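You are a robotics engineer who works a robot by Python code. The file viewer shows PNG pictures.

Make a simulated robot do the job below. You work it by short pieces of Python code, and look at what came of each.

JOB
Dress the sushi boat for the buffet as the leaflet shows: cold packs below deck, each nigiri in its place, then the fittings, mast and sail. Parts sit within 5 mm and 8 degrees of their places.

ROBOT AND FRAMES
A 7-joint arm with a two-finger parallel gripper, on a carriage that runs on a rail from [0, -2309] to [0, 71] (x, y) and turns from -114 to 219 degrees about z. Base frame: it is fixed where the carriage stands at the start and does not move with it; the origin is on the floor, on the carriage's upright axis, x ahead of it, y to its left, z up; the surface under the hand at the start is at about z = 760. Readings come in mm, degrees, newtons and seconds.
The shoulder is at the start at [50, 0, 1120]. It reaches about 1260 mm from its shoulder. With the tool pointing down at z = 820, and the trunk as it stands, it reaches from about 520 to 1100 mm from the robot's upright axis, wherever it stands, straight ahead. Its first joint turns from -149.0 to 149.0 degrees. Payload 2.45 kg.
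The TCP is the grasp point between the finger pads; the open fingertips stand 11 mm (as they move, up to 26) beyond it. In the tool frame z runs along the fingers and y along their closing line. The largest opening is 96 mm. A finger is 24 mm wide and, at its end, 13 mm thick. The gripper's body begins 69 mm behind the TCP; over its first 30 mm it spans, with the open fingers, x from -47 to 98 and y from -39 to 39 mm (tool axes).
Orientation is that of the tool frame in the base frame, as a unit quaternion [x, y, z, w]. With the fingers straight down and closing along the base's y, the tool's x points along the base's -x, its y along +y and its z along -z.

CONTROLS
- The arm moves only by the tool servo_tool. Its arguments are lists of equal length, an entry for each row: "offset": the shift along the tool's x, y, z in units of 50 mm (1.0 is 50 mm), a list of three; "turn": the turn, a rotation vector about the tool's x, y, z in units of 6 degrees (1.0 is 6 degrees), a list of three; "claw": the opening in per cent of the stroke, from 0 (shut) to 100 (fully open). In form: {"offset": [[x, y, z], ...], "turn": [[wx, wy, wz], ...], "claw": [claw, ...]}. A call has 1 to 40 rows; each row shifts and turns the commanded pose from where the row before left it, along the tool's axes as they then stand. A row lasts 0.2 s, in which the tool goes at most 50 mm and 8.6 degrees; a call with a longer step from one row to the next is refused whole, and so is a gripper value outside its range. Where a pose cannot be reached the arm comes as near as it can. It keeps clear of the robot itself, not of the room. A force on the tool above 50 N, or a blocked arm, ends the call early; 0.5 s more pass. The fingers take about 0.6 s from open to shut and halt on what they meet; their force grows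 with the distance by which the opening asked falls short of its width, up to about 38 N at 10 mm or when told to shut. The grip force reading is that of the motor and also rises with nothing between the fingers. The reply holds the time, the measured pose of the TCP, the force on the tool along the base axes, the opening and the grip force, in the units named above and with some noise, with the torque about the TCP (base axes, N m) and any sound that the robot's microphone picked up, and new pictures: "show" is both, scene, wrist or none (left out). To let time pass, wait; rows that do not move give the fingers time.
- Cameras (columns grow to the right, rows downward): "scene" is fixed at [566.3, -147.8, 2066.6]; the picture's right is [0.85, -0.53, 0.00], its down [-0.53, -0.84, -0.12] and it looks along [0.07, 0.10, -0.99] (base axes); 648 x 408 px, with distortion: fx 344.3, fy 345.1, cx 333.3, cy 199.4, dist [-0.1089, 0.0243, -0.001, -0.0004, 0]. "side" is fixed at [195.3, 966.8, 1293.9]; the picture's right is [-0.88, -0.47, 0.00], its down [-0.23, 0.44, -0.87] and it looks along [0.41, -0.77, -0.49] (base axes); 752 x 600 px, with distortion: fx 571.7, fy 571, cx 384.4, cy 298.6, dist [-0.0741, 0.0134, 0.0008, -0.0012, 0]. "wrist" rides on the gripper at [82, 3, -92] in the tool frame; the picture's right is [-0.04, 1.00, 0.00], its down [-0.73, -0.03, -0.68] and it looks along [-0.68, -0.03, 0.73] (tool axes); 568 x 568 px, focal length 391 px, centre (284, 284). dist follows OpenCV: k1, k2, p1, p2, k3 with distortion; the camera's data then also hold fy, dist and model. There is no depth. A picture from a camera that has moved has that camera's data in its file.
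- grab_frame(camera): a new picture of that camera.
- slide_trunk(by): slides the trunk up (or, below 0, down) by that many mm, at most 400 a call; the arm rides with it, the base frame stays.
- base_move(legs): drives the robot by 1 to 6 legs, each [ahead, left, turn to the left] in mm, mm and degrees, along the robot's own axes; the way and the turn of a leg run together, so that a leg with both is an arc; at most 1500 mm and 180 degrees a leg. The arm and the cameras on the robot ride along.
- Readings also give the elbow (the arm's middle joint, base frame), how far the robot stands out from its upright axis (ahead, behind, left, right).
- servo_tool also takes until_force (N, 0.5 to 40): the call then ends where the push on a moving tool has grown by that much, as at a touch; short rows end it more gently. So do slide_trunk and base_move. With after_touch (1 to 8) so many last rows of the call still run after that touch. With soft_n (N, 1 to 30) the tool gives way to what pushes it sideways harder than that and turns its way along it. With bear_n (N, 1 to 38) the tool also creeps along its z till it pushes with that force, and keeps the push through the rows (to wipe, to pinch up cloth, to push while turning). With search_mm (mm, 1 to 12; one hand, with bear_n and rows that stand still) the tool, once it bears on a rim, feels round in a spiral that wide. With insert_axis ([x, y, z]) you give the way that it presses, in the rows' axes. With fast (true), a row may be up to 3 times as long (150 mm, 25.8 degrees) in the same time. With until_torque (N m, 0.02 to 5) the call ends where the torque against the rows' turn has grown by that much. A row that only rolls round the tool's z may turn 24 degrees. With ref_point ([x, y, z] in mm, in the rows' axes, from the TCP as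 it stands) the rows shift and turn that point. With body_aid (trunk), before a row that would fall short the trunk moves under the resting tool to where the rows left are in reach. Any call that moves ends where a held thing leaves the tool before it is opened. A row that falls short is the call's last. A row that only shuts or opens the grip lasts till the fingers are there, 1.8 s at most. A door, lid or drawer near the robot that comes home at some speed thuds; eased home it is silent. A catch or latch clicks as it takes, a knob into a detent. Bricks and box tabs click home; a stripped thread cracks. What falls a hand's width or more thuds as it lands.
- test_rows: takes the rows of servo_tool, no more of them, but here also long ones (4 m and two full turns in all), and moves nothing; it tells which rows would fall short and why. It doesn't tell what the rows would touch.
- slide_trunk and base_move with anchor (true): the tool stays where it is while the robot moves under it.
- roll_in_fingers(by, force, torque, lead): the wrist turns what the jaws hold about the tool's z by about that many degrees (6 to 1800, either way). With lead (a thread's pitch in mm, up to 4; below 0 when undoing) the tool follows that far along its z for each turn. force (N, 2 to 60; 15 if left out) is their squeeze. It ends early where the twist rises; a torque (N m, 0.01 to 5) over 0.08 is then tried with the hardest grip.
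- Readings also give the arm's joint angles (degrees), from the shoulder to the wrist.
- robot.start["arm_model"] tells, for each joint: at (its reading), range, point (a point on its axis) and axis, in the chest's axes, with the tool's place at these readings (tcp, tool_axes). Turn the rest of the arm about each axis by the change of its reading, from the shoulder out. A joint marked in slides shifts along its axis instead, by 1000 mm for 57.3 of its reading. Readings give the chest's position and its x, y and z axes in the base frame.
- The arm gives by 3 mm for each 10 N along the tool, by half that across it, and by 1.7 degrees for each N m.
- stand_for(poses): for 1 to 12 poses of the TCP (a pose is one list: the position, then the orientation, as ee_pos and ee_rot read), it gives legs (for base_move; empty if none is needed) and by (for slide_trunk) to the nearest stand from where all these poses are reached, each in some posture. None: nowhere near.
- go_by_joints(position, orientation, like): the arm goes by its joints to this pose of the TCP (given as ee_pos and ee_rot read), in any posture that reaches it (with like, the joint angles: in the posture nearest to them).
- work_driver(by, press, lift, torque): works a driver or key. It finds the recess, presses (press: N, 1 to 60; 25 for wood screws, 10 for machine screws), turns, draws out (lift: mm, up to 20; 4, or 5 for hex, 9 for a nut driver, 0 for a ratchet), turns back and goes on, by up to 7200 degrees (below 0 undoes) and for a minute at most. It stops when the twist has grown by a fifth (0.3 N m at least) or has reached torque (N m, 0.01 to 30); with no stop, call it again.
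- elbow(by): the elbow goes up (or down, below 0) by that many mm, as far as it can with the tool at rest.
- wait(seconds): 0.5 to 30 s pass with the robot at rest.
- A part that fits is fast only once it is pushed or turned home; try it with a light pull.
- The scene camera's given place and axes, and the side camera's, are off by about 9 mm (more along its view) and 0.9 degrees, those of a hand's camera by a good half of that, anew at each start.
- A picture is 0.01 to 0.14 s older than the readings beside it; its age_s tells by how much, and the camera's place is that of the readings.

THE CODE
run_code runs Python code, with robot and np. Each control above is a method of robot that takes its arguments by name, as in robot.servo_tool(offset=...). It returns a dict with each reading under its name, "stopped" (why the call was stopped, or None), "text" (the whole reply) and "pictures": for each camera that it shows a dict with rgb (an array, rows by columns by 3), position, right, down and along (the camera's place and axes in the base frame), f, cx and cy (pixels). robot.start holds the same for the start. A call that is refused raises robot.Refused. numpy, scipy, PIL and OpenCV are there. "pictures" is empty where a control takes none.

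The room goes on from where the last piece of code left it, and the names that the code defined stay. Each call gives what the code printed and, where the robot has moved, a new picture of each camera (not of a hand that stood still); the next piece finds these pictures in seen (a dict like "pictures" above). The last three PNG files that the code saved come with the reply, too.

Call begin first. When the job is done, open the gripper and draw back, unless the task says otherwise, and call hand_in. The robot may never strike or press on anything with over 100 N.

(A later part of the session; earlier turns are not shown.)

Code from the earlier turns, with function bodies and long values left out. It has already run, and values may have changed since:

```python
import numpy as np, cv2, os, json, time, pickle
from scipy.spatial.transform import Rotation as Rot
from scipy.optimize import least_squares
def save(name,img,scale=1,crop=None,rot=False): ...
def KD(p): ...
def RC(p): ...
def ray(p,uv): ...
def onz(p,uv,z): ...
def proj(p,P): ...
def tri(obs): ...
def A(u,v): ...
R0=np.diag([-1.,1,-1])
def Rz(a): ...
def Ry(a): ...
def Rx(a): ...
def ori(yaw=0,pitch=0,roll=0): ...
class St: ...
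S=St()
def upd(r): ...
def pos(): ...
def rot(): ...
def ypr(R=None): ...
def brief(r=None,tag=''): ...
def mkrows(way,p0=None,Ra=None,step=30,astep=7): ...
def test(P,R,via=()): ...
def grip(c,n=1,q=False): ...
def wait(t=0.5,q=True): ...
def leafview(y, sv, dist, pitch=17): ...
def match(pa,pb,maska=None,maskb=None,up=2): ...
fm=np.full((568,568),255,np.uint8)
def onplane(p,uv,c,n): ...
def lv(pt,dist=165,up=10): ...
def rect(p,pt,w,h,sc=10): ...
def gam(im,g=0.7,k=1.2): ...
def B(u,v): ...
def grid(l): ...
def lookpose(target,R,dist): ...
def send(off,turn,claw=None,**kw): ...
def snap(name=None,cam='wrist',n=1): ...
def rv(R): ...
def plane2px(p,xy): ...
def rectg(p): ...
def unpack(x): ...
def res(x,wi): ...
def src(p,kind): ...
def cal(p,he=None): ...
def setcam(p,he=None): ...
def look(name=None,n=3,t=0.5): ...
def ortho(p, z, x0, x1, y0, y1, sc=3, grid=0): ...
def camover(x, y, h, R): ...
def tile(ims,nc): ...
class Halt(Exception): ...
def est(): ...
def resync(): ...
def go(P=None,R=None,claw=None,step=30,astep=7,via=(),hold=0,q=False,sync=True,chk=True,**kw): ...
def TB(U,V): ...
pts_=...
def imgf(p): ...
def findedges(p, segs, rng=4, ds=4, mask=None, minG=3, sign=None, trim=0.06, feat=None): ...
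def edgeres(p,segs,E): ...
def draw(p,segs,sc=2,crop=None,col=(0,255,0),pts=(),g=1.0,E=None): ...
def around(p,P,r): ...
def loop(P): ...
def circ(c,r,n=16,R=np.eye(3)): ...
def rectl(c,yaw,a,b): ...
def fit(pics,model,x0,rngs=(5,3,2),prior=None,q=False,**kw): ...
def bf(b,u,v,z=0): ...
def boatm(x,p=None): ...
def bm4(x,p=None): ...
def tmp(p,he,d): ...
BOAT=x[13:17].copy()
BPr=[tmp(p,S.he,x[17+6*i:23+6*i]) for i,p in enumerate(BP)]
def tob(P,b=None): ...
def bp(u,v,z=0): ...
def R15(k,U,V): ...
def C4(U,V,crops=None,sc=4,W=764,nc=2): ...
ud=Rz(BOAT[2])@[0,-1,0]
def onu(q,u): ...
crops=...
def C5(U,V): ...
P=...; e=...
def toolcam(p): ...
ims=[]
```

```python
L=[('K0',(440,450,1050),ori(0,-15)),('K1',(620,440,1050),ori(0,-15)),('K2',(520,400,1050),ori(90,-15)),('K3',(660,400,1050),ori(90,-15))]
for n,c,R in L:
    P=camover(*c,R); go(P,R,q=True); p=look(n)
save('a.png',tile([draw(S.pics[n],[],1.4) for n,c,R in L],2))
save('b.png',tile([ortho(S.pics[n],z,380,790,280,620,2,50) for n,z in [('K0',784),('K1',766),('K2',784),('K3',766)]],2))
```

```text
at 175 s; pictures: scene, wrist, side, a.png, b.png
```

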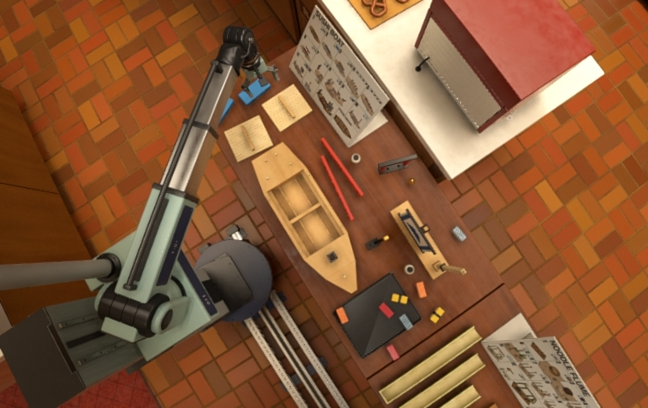

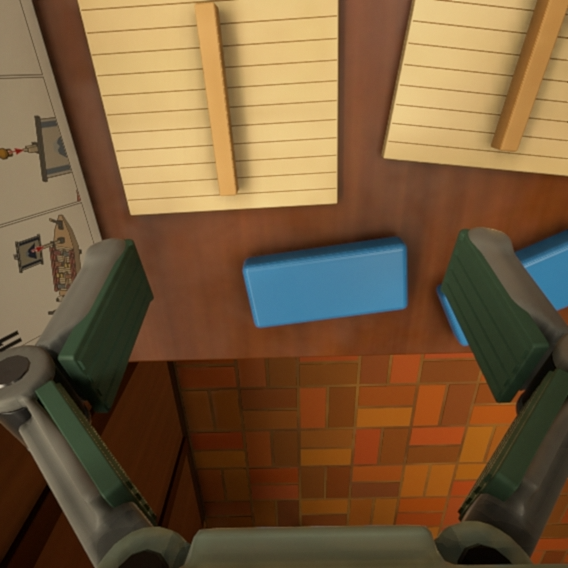

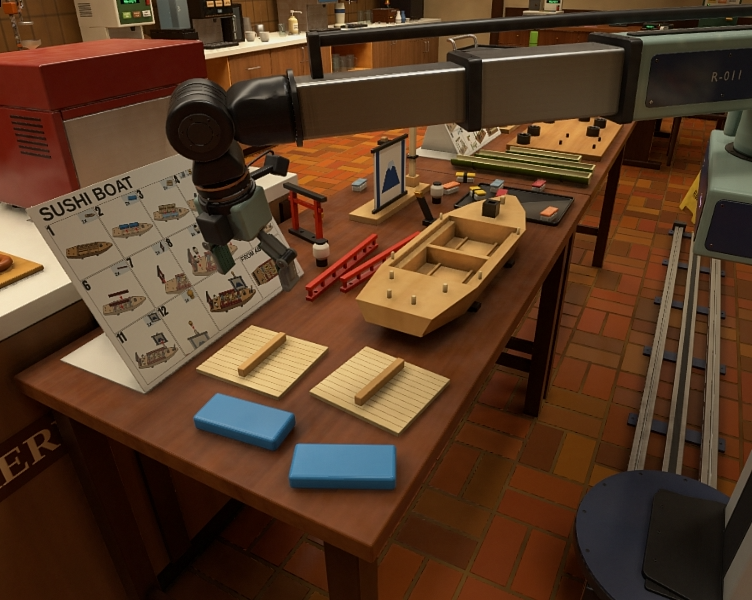

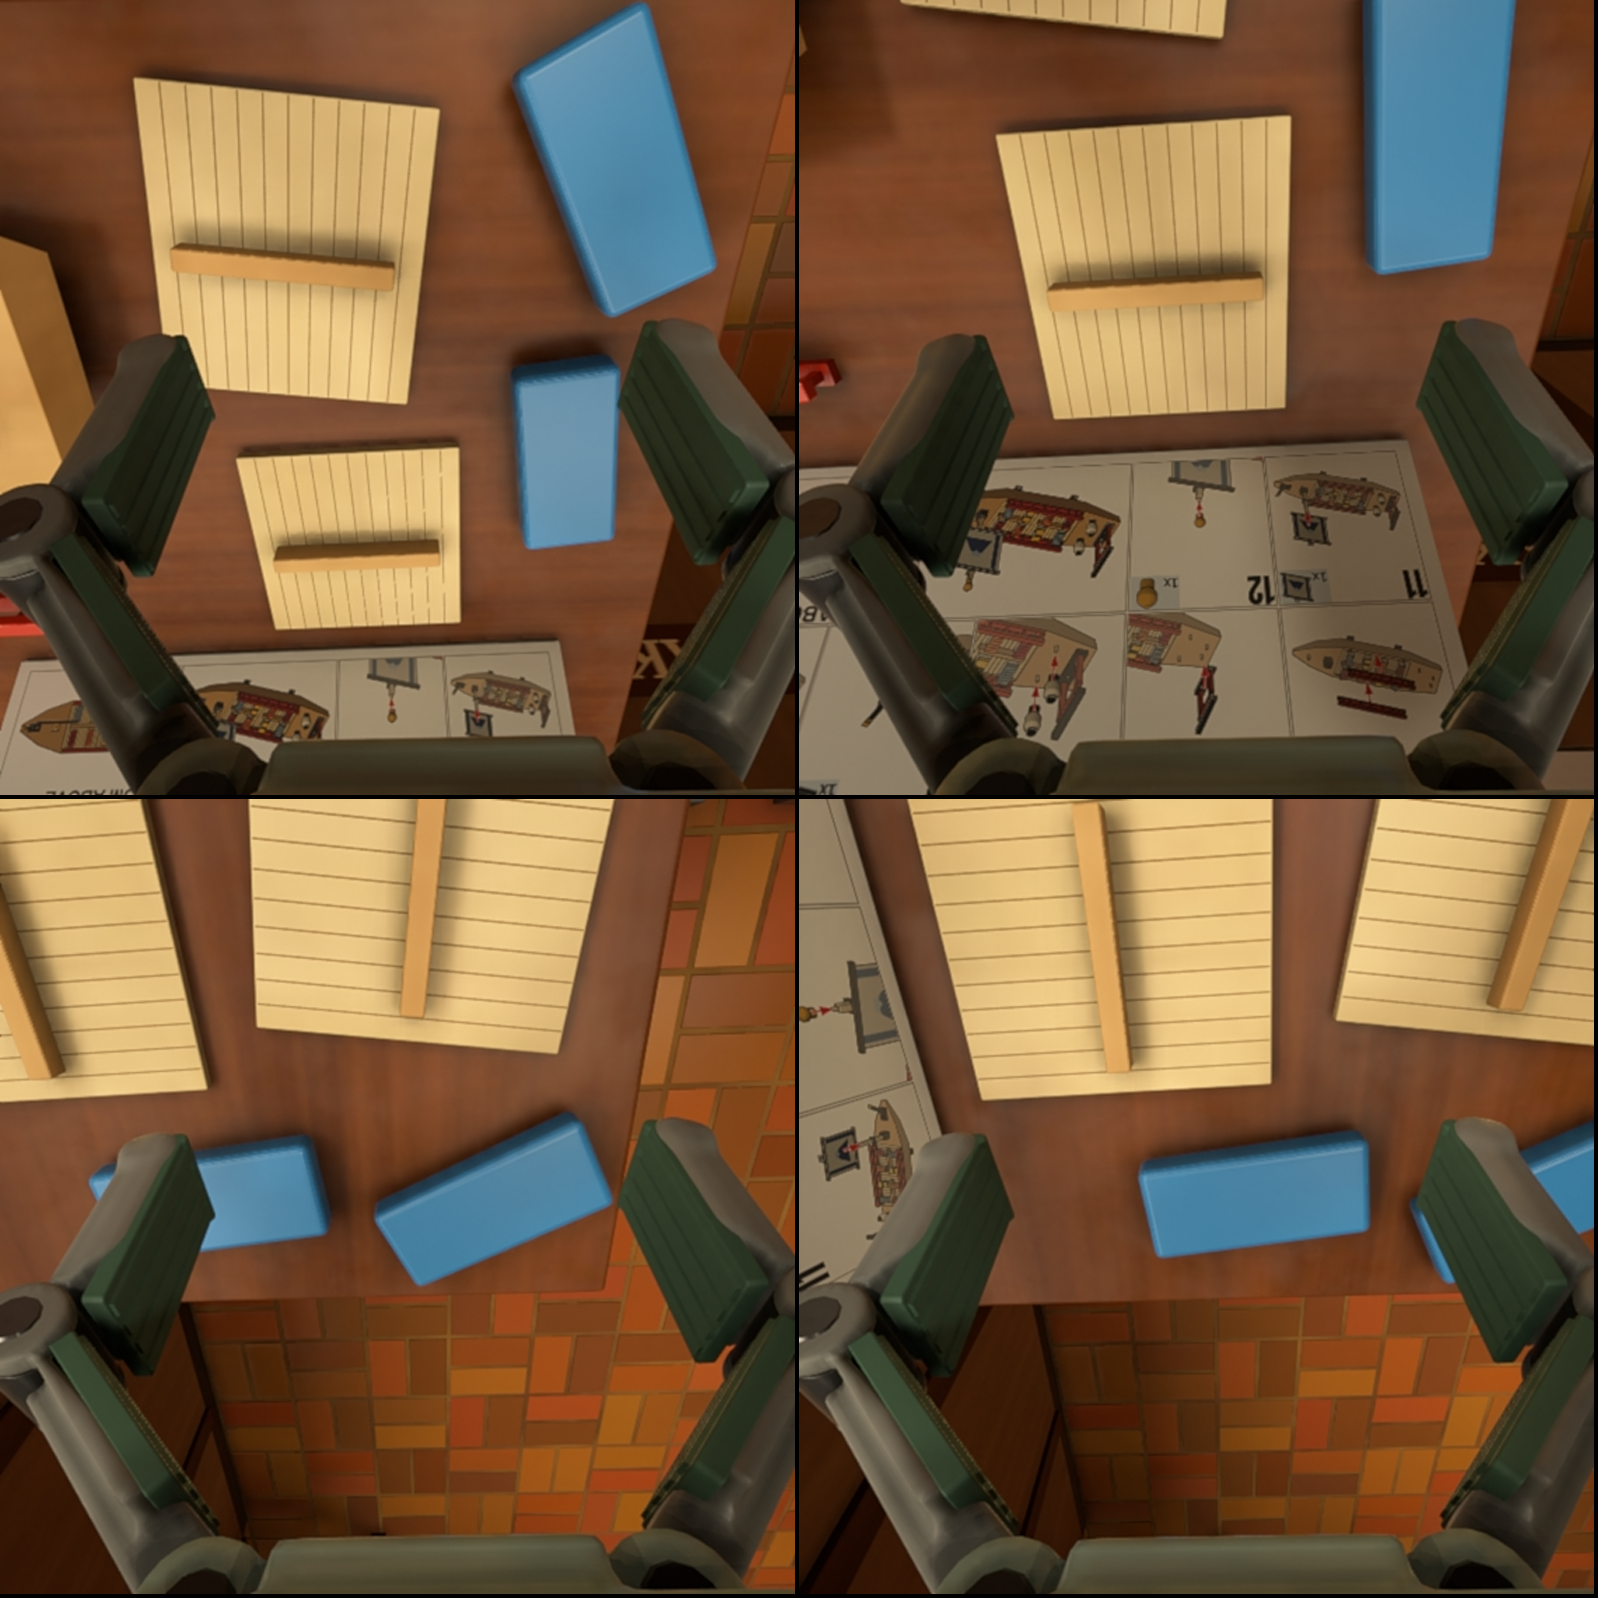

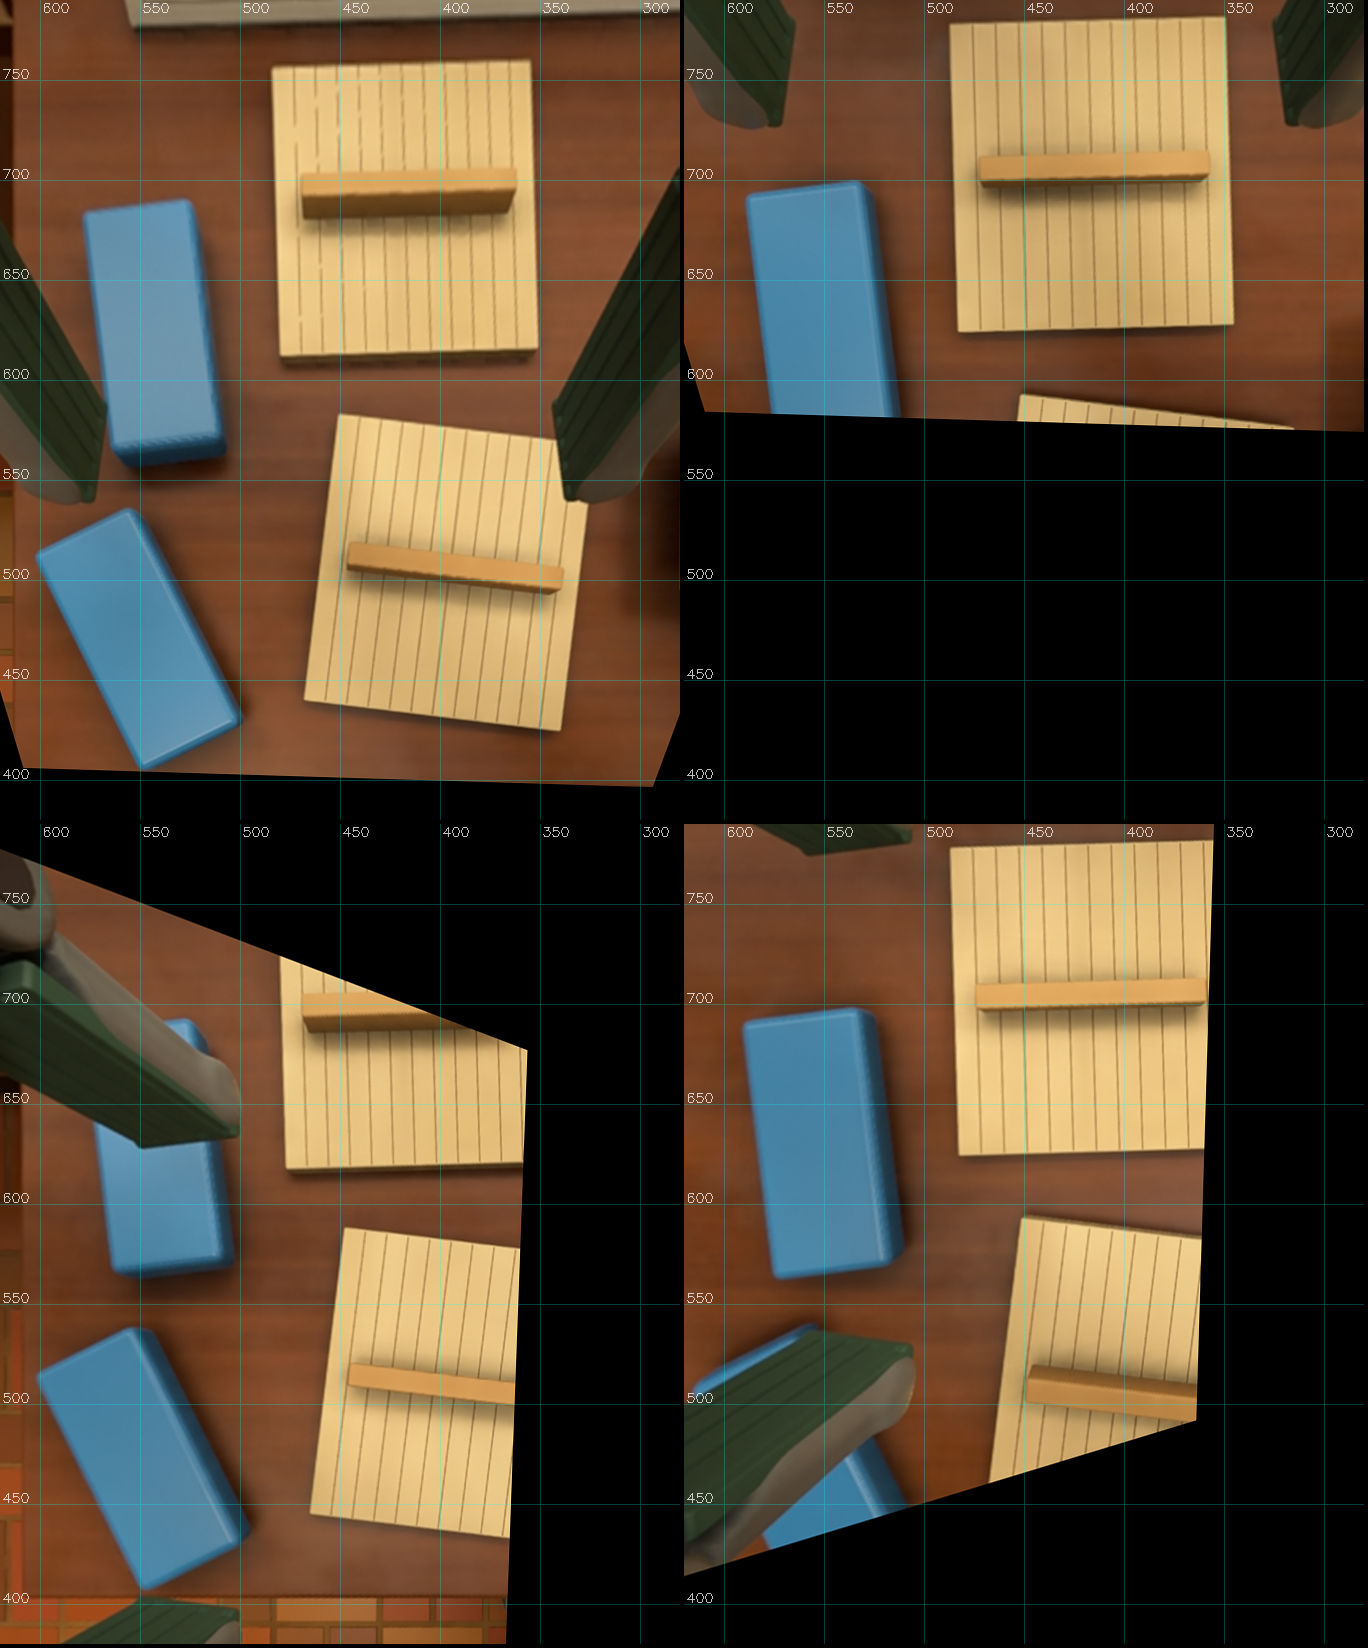

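```python
lib7=r'''
def boxedges(c,R,dims,cam,mode='sil',bev=0):
    # c: centre; dims full sizes. mode: sil (outline), vis (all visible)
    h=np.array(dims,float)/2; q=R.T@(np.array(cam)-c); segs=[]
    for a in range(3):
        b,d=(a+1)%3,(a+2)%3
        for sb in(1,-1):
            for sd_ in(1,-1):
                v1=q[b]*sb>h[b]; v2=q[d]*sd_>h[d]
                if (v1!=v2) or (mode=='vis' and v1):
                    e=np.zeros(3); e[b]=sb*h[b]; e[d]=sd_*h[d]
                    if bev:
                        w=q-e; w[a]=0; n=np.zeros(3); n[b]=w[d]; n[d]=-w[b]; n/=np.linalg.norm(n); n*=np.sign(n[b]*sb+n[d]*sd_)
                        e[b]-=sb*bev; e[d]-=sd_*bev; e=e+n*bev
                    e0=e.copy(); e1=e.copy(); e0[a]=-h[a]+bev; e1[a]=h[a]-bev
                    segs.append((c+R@e0,c+R@e1))
    return segs
def fitfix(pics,model,x0,**kw):
    return fit(pics,model,x0,**kw)
'''
open('lib7.py','w').write(lib7); exec(lib7)
blue=lambda im:(im[...,2]-im[...,0])
def packm(x,p):
    sg=[]
    for i,g in enumerate([(470,550,26),(628,545,7)]):
        c=np.array([x[3*i],x[3*i+1],(x[8]+x[9])/2]); sg+=boxedges(c,Rz(x[3*i+2]),[x[6],x[7],x[9]-x[8]],p['position'],bev=4)
    return sg
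KP=[S.pics[n] for n in['K0','K1','K2','K3','V0']]
xp=fit(KP,packm,[470,551,26,627,545,7,124,56,759,783],rngs=(7,3,2),feat=blue,minG=8)
def platem(x,p):
    sg=[]
    for i in range(2):
        c=np.array([x[3*i],x[3*i+1],x[8]]); L=rectl(c,x[3*i+2],x[6],x[7]); sg+=[(a,b,c-(a+b)/2) for a,b in L]
    return sg
xd=fit(KP+[S.pics['V1'],S.pics['B3']],platem,[510,392,-7,703,417,1.5,154,138,765],rngs=(7,3,2),minG=8)
def handm(x,p):
    sg=[]
    for i in range(2):
        c=np.array([xd[3*i],xd[3*i+1],(xd[8]+x[2])/2]); sg+=boxedges(c,Rz(xd[3*i+2]),[x[0],x[1],x[2]-xd[8]],p['position'])
    return sg
xh=fit(KP,handm,[12,108,779],rngs=(4,2),minG=4)
save('a.png',tile([draw(p,packm(xp,p)+platem(xd,p)+handm(xh,p),1.4) for p in KP[:4]],2))
```

```text
fit [471.25 554.28  26.41 631.31 547.36   7.23 125.47  57.   757.91 780.39] n [166, 70, 139, 103, 97] med 0.28 rms 0.5
fit [508.14 391.87  -6.94 702.62 415.58   1.6  153.92 137.88 766.68] n [275, 176, 148, 157, 202, 187, 221] med 0.34 rms 0.45
fit [ 11.27 109.65 780.85] n [124, 49, 79, 77, 57] med 0.35 rms 0.57
at 175 s; pictures: a.png
```

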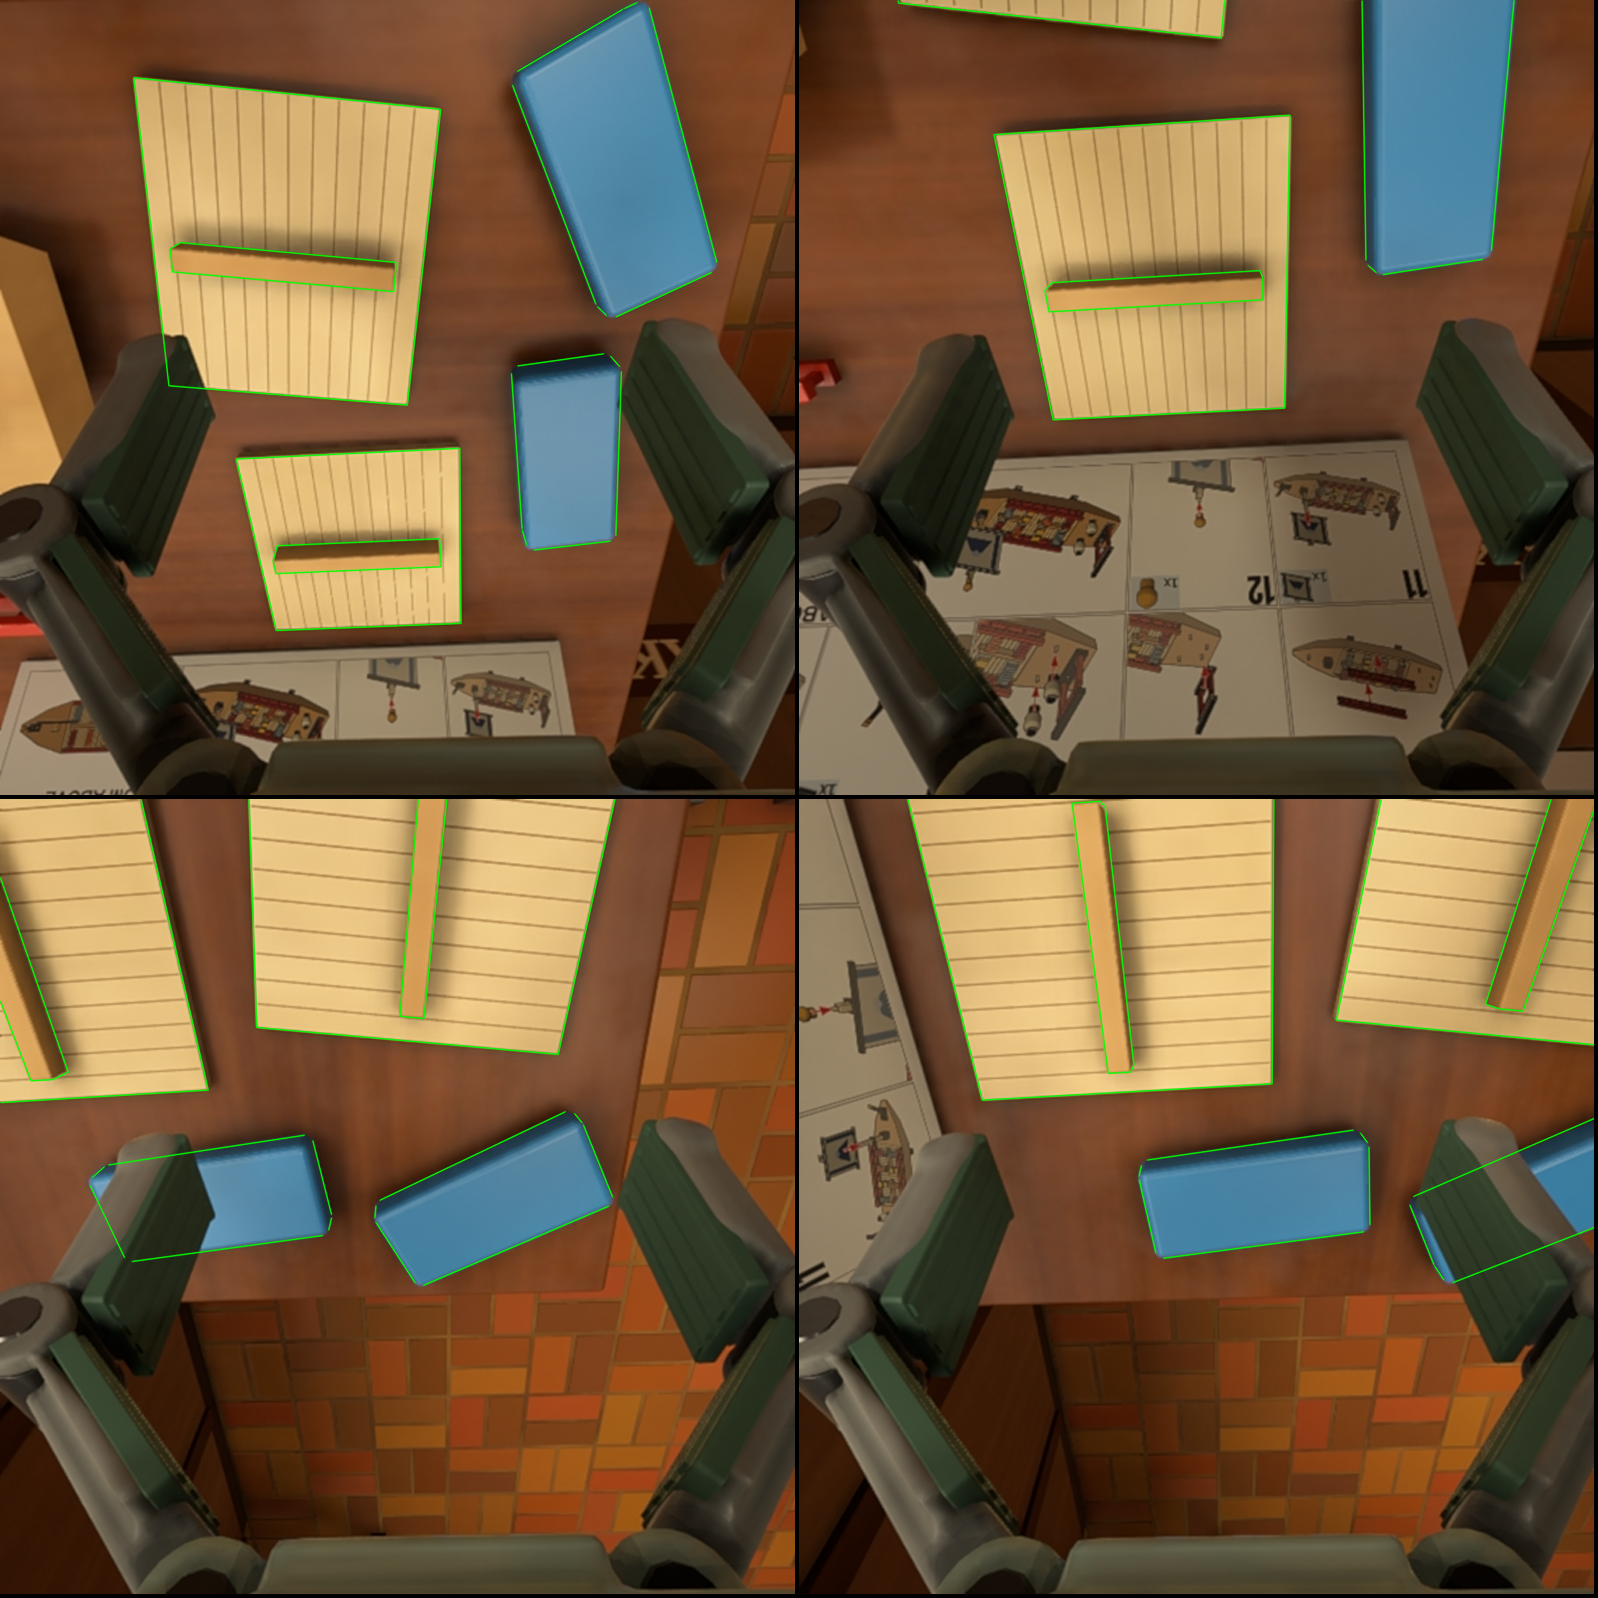

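```python
lib8=r'''
def loc(p,model=None,rngs=(4,2),q=True,pw=0.25,**kw):
    # refine a picture's pose on the boat's outline
    model=model or (lambda: bm4(BOAT))
    sg=model(); d=np.zeros(6)
    for rng in rngs:
        E=findedges(tmp(p,S.he,d),sg,rng,minG=5,ds=3,**kw)
        so=least_squares(lambda d:np.r_[edgeres(tmp(p,S.he,d),sg,E),d*pw/0.42*2],d,loss='soft_l1',f_scale=0.3); d=so.x
    o=tmp(p,S.he,d); o['E']=E; o['d']=d; o['med']=np.median(np.abs(so.fun[:len(E)])) if len(E) else -1
    if not q: print('loc d',d,'n',len(E),'med %.2f'%o['med'])
    return o
'''
open('lib8.py','w').write(lib8); exec(lib8)
R=ori(-90,0); go([540,160,930],R,via=[([600,350,980],ori(0,0))])
p=loc(look(),q=False); prev=p['T']; pR=p['TR']
for d in [(0,0,0),(1,0,0),(1,0,0),(-1,0,0),(-1,0,0),(0,1,0),(0,1,0),(0,-1,0),(0,-1,0),(0.4,0,0),(0.4,0,0),(0,0.4,0),(0,0.4,0),(0,0,-10),(0,0,-10),(0,0,-10),(0,0,30)]:
    go(S.cp+d,S.cR,sync=False,q=True,chk=False); p=loc(look(n=1)); print(d,p['T']-prev,rv(p['TR']@pR.T),'est err',p['d'][:3],'vs cmd',p['T']-S.cp); prev=p['T']; pR=p['TR']
```

```text
t 180.5 pos [536.9, 161.5, 931.1] ypr [-90.16  -0.16  -0.32] F [1.2, -0.2, -0.1] M [-0.02, 0.02, -0.03] w 95.9 gf 0.0 stop None
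    > joints allow a turn about the tool's z of: [60.0, -280.0]
loc d [1.02 0.62 0.12 1.05 0.11 0.02] n 412 med 0.11
(0, 0, 0) [0.   0.05 0.02] [ 0.   -0.    0.03] est err [1.06 0.58 0.14] vs cmd [-1.35  1.98  1.43]
(1, 0, 0) [ 1.02 -0.56  0.01] [-0.    0.07  0.  ] est err [ 0.61  0.3  -0.04] vs cmd [-1.33  1.41  1.44]
(1, 0, 0) [1.26 0.29 0.03] [ 0.   -0.05 -0.  ] est err [-0.55  0.9  -0.22] vs cmd [-1.07  1.71  1.47]
(-1, 0, 0) [-0.74  0.57 -0.04] [-0.    0.05  0.  ] est err [1.24 0.22 0.59] vs cmd [-0.81  2.28  1.43]
(-1, 0, 0) [-1.4  -0.34 -0.93] [ 0.   -0.04  0.  ] est err [-0.    0.25 -0.52] vs cmd [-1.21  1.93  0.5 ]
(0, 1, 0) [-0.03  0.87  0.91] [ 0.    0.03 -0.  ] est err [0.32 0.54 1.03] vs cmd [-1.24  1.8   1.41]
(0, 1, 0) [0.47 0.86 0.02] [-0.   -0.02 -0.  ] est err [0.44 0.55 0.19] vs cmd [-0.76  1.66  1.43]
(0, -1, 0) [-0.52 -0.87 -0.03] [-0.   -0.01 -0.  ] est err [-0.2   0.48 -0.33] vs cmd [-1.29  1.79  1.41]
(0, -1, 0) [ 0.37 -1.39 -0.01] [-0.    0.02  0.  ] est err [0.77 0.85 0.46] vs cmd [-0.92  1.4   1.4 ]
(0.4, 0, 0) [-0.03  0.01  0.  ] [0. 0. 0.] est err [0.74 0.86 0.46] vs cmd [-1.35  1.41  1.4 ]
(0.4, 0, 0) [ 0.84 -0.55 -1.  ] [ 0.   -0.01  0.  ] est err [ 0.82  0.94 -0.17] vs cmd [-0.91  0.86  0.4 ]
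(0, 0.4, 0) [0.56 0.87 1.04] [-0.    0.01 -0.  ] est err [ 0.33  0.48 -0.39] vs cmd [-0.35  1.34  1.44]
(0, 0.4, 0) [-0.51  1.45 -0.03] [-0.   -0.05 -0.  ] est err [-0.04  0.89  0.22] vs cmd [-0.86  2.38  1.41]
(0, 0, -10) [ -0.95  -0.32 -10.08] [ 0.01  0.03 -0.  ] est err [0.19 1.03 0.37] vs cmd [-1.81  2.06  1.33]
(0, 0, -10) [  1.18   0.28 -10.28] [0.   0.05 0.01] est err [-0.45  0.5  -0.3 ] vs cmd [-0.63  2.34  1.06]
(0, 0, -10) [-0.11  0.   -9.82] [-0.01 -0.05 -0.01] est err [0.29 0.48 0.76] vs cmd [-0.75  2.35  1.24]
(0, 0, 30) [-1.15 -0.25 30.5 ] [-0.    0.03  0.01] est err [0.64 1.05 0.4 ] vs cmd [-1.9   2.1   1.74]
at 199 s; pictures: scene, wrist, side
```

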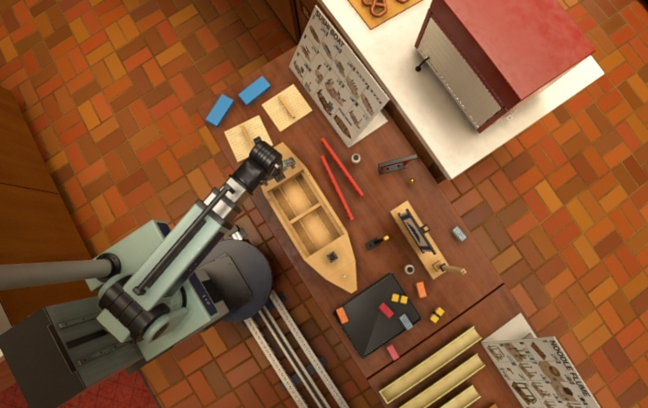

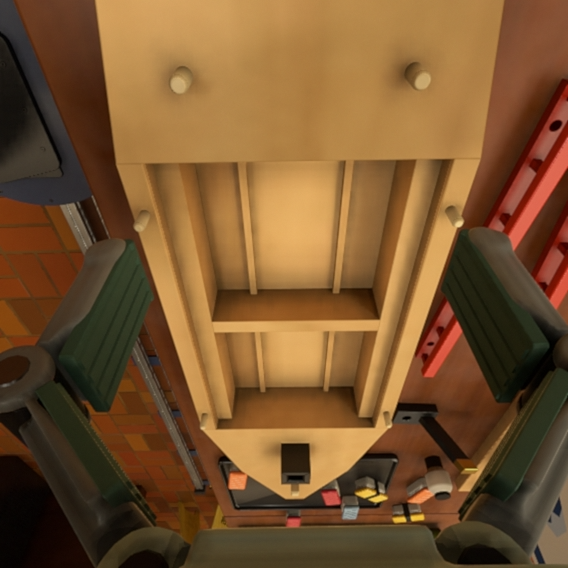

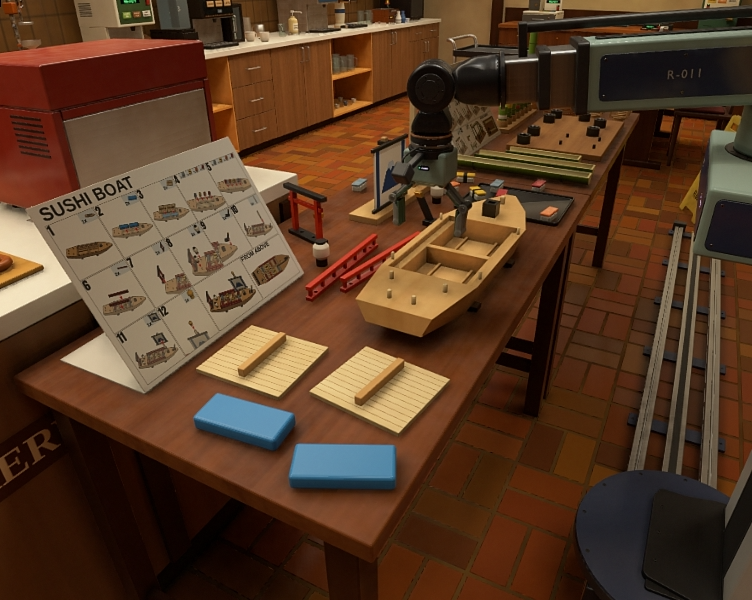

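```python
lib9=r'''
def filt(g=0.3,p=None):
    T,TR=est() if p is None else (p['T'],p['TR'])
    e=T-S.cp; r_=Rot.from_matrix(TR@S.cR.T).as_rotvec()
    if np.linalg.norm(e)>3.5: g=max(g,0.8)
    S.cp=S.cp+g*e; S.cR=Rot.from_rotvec(r_*(g if np.linalg.norm(r_)<0.015 else 1)).as_matrix()@S.cR
    return e
def mv(P=None,R=None,g=0.3,q=True,**kw):
    P=S.cp.copy() if P is None else np.array(P,float); R=S.cR.copy() if R is None else R
    r=go(P,R,sync=False,q=q,**kw)
    if not r['stopped'] and g: wait(0.5); filt(g)
    return r
def fine(P,R,tol=0.6,n=3,useboat=False,q=False,**kw):
    # bring the true TCP to P
    P=np.array(P,float); mv(P,R,g=0,**kw)
    for i in range(n+1):
        p=look(n=1)
        if useboat: p['mask']=S.mask if getattr(S,'mask',None) is not None else fm; p=loc(p)
        e=p['T']-P; er=rv(p['TR']@R.T)
        if (np.abs(e).max()<tol and np.abs(er).max()<0.2) or i==n: break
        filt(0.8 if i==0 else 0.6,p); mv(P,R,g=0,chk=False)
    filt(0.3,p)
    if not q: print('fine err',e,er,'tries',i)
    return p
def tipz(w): return np.interp(w,[0,14,29,43,58,77,96],[25,25.8,26,25.2,23.2,18.5,11])
def pc(w): return float(np.clip(w/96*100,0,100))
def setgrip(w,n=4,q=True): return grip(pc(w),n,q=q)
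def slowgrip(w,rate=4,q=False,hold=3):
    c0=S.claw; c1=pc(w); n=max(1,int(np.ceil(abs(c1-c0)/pc(rate)-1e-6))); cl=list(np.linspace(c0,c1,n+1)[1:])+[c1]*hold; S.claw=c1
    r=upd(robot.servo_tool(offset=[[0,0,0]]*len(cl),turn=[[0,0,0]]*len(cl),claw=[float(c) for c in cl]))
    if not q: brief(r)
    return r
def meanF(t=0.6):
    r=wait(t); return np.array(r['mean force'])
def down(dz,f=3,step=1.0,q=False):
    # guarded vertical move
    r=go(S.cp+[0,0,-dz],S.cR,sync=False,step=step,until_force=f,chk=False,q=q); return r
def up(dz,step=15,q=True,**kw): return mv(S.cp+[0,0,dz],S.cR,step=step,q=q,g=0,**kw)
'''
open('lib9.py','w').write(lib9); exec(lib9)
resync()
R=ori(7.23,0); P=np.array([631.3,547.4,790.3])
mv(P+[0,0,90],R,via=[([560,250,980],ori(-60,0)),([631,500,960],R)],claw=pc(76))
p=fine(P+[0,0,50],R)
def pack1(x,p): return boxedges(np.array([x[0],x[1],769.2]),Rz(x[2]),[125,56.5,22],p['position'],bev=4)
p['mask']=False
print(fit([p],pack1,[631.3,547.4,7.23],feat=blue,minG=8))
save('a.png',draw(p,pack1([631.3,547.4,7.23],p),2))
```

```text
fine err [-0.46  0.88  0.24] [-0.12  0.39 -0.12] tries 3
fit [631.89 546.53   6.77] n [69] med 1.04 rms 1.27
[631.89 546.53   6.77]
at 208 s; pictures: scene, wrist, side, a.png
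```

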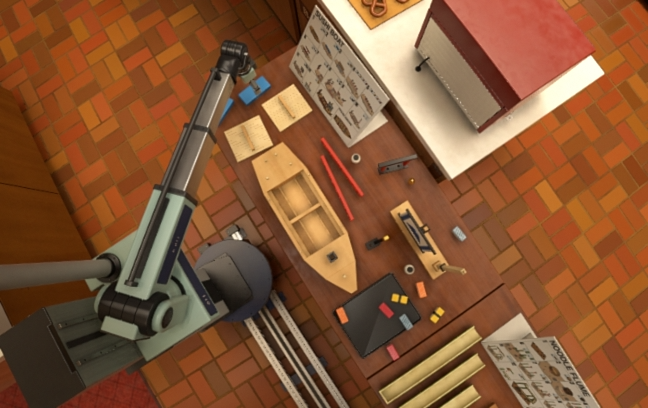

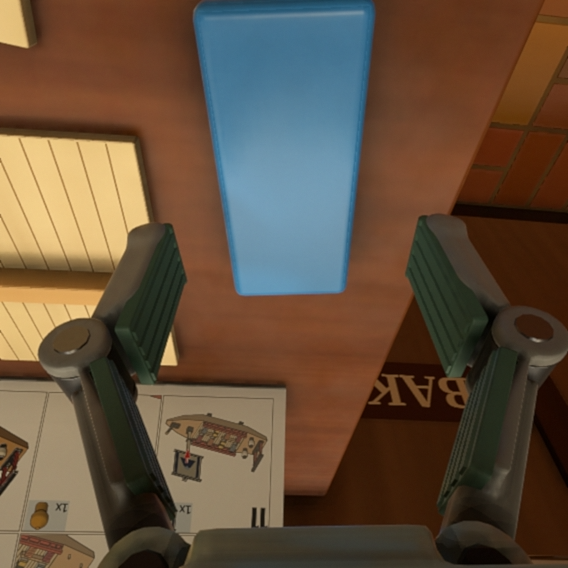

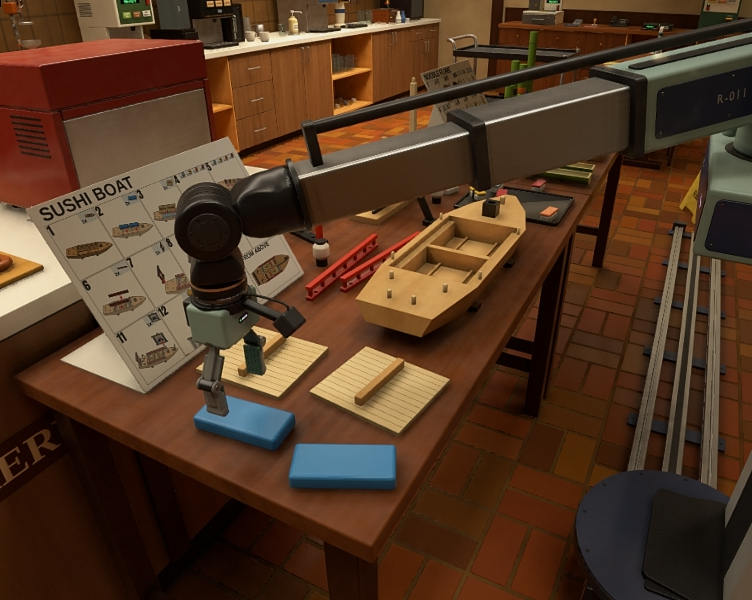

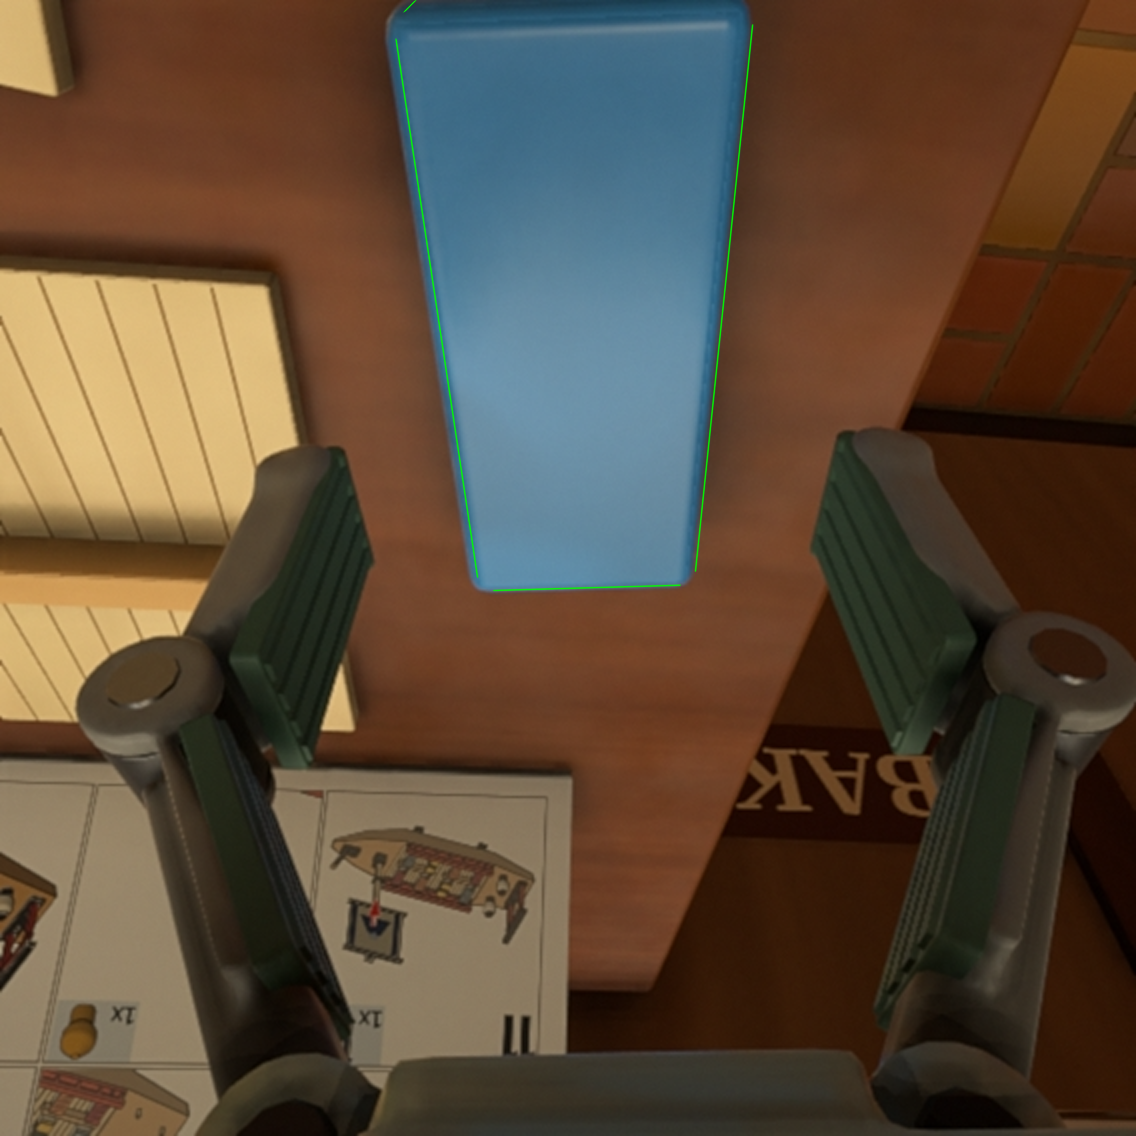

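```python
P=np.array([631.5,547.0,790.5])
mv(P+[0,0,12],R,step=12); mv(P,R,step=4,q=False)
print('F0',meanF())
slowgrip(60,rate=8,hold=1); slowgrip(50,rate=2.5)
print('F',meanF())
p0=look('pk_g')
up(12,step=4); up(50); print('F',meanF()); brief()
p=look('pk_h')
```

```text
t 211.0 pos [630.5, 548.2, 789.8] ypr [ 7.45  0.11 -0.01] F [-0.2, 1.2, -0.7] M [-0.01, -0.01, 0.04] w 76.2 gf 0.1 stop None
    > joints allow a turn about the tool's z of: [130.0, -200.0]
F0 [-0.03  0.04  0.31]
 t 213.0 pos [630.6, 548.3, 789.9] ypr [ 7.57  0.23 -0.02] F [0.0, -0.3, 0.8] M [0.0, 0.0, -0.03] w 60.1 gf 0.0 stop None
    > mean force: [0.08, 0.06, 0.09]
    > joints allow a turn about the tool's z of: [130.0, -200.0]
 t 214.6 pos [630.6, 548.3, 790.0] ypr [ 7.45  0.23 -0.01] F [0.7, -0.4, -1.0] M [0.03, -0.09, 0.03] w 58.1 gf 22.9 stop None
    > mean force: [0.28, -0.19, 0.24]
    > joints allow a turn about the tool's z of: [130.0, -200.0]
F [-0.04  0.    0.29]
F [-0.15 -0.23 -1.66]
 t 218.7 pos [629.5, 546.5, 851.1] ypr [ 7.57  0.23 -0.02] F [0.4, 0.4, -1.0] M [0.0, 0.04, -0.01] w 58.1 gf 23.0 stop None
    > mean force: [-0.15, -0.23, -1.66]
at 219 s; pictures: scene, wrist, side
```

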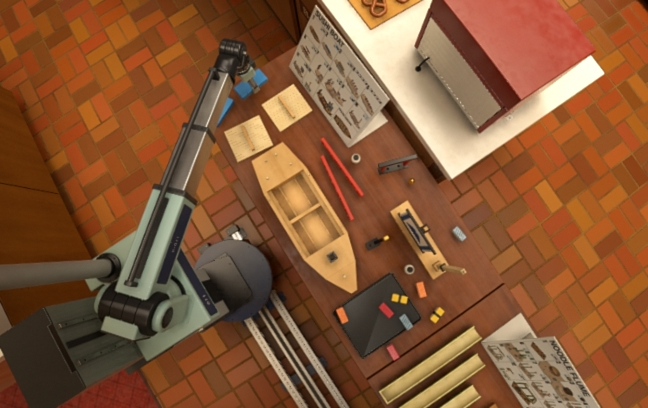

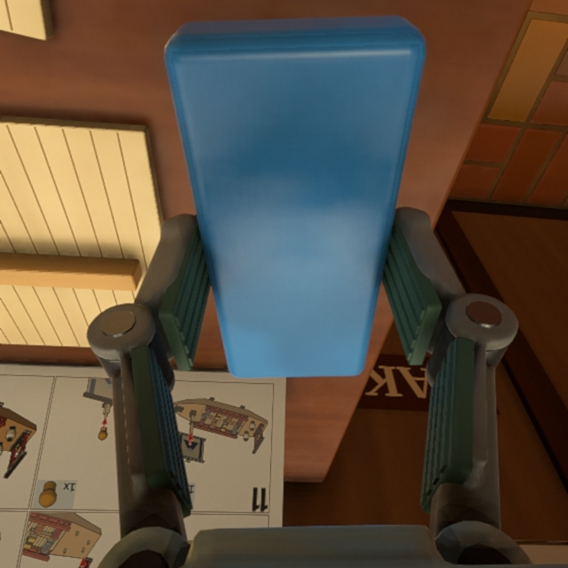

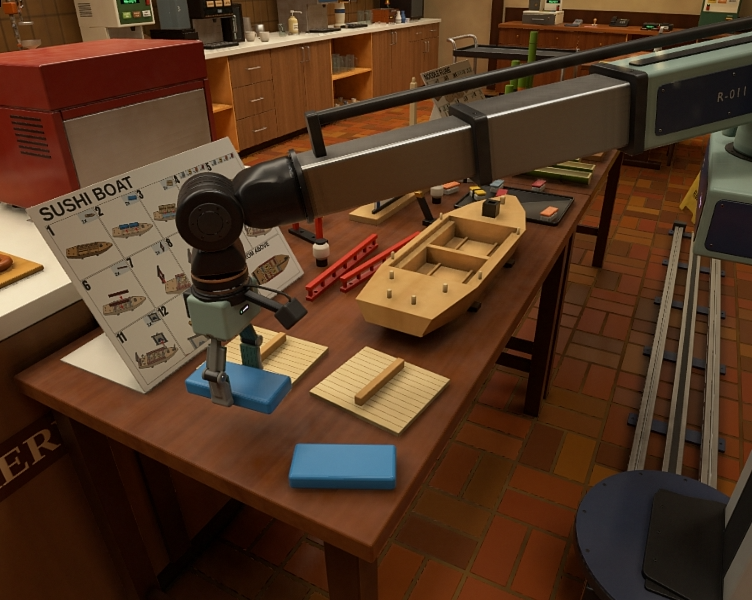

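```python
lib10=r'''
import itertools
def boxpts(xr,yr,zr): return np.array(list(itertools.product(xr,yr,zr)),float)
def hullmask(m,q,P,val=0):
    P=P[(P-q['position'])@q['along']>8]
    cv2.fillConvexPoly(m,cv2.convexHull(np.round(np.clip(proj(q,P),-3000,3000)).astype(np.int32)),val)
def fmask(w,extra=(),dil=4):
    q=toolcam(S.pics['G100']); m=np.full((568,568),255,np.uint8); t=tipz(w); h=w/2
    for s_ in(1,-1):
        hullmask(m,q,boxpts([-12,12],[s_*(h-.5),s_*(h+14)],[t-46,t]))
        kn=boxpts([-14,14],[s_*(h+3),s_*(h+25)],[t-54,t-32]); hullmask(m,q,np.r_[kn,boxpts([-12,12],[s_*h,s_*(h+14)],[t-15])])
        hullmask(m,q,np.r_[kn,boxpts([-14,14],[s_*18,s_*42],[-72])])
    m[520:]=0
    for P in extra: hullmask(m,q,np.array(P,float))
    return cv2.erode(m,np.ones((2*dil+1,2*dil+1),np.uint8))
def inhand(p):
    # camera in a frame that rides with the tool, x/y/z like the base when the tool has yaw 0, origin at the TCP
    q=dict(p); q['T']=np.zeros(3); q['TR']=R0.copy(); setcam(q); q['mask']=fmask(p['w']); return q
def h2t(P): return np.array(P,float)@R0
BY=lambda a: ori(BOAT[2]+a,0)
'''
open('lib10.py','w').write(lib10); exec(lib10)
q=inhand(S.pics['pk_h'])
def packh(x,p): return boxedges(np.array([x[0],x[1],x[3]-10]),Rz(x[2])@Ry(x[6]),[x[4],x[5],20],p['position'],bev=4)
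x=fit([q],packh,[1,0,0,-10,125,58,0],feat=blue,minG=6,rngs=(8,4,2),prior=[0,0,0,1,1,1,1])
q0=inhand(S.pics['pk_g']); x0=fit([q0],packh,[1,0,0,-10,125,58,0],feat=blue,minG=6,rngs=(8,4,2),prior=[0,0,0,1,1,1,1]); print(S.pics['pk_g']['T'])
im=draw(q,packh(x,q),1.5); im[cv2.resize(q['mask'],None,fx=1.5,fy=1.5)==0]//=2; save('a.png',im)
PH=x
R=BY(-90); tgt=bp(73,0,0)
mv([tgt[0],tgt[1],900],R,via=[([620,500,920],ori(7,0)),([560,250,920],ori(-60,0))],step=25,q=False)
```

```text
fit [ -0.21  -0.26  -0.41  -8.92 125.22  57.01   0.04] n [66] med 0.08 rms 0.35
fit [ -0.27  -0.25  -0.39  -8.68 125.21  56.9    0.18] n [66] med 0.09 rms 0.45
[631.16 547.73 790.19]
 t 225.3 pos [538.7, -59.7, 901.7] ypr [-90.49   0.24   0.24] F [-0.8, -0.5, -1.0] M [0.01, 0.01, 0.02] w 58.1 gf 23.0 stop None
    > joints allow a turn about the tool's z of: [80.0, -250.0]
at 226 s; pictures: scene, wrist, side, a.png
```

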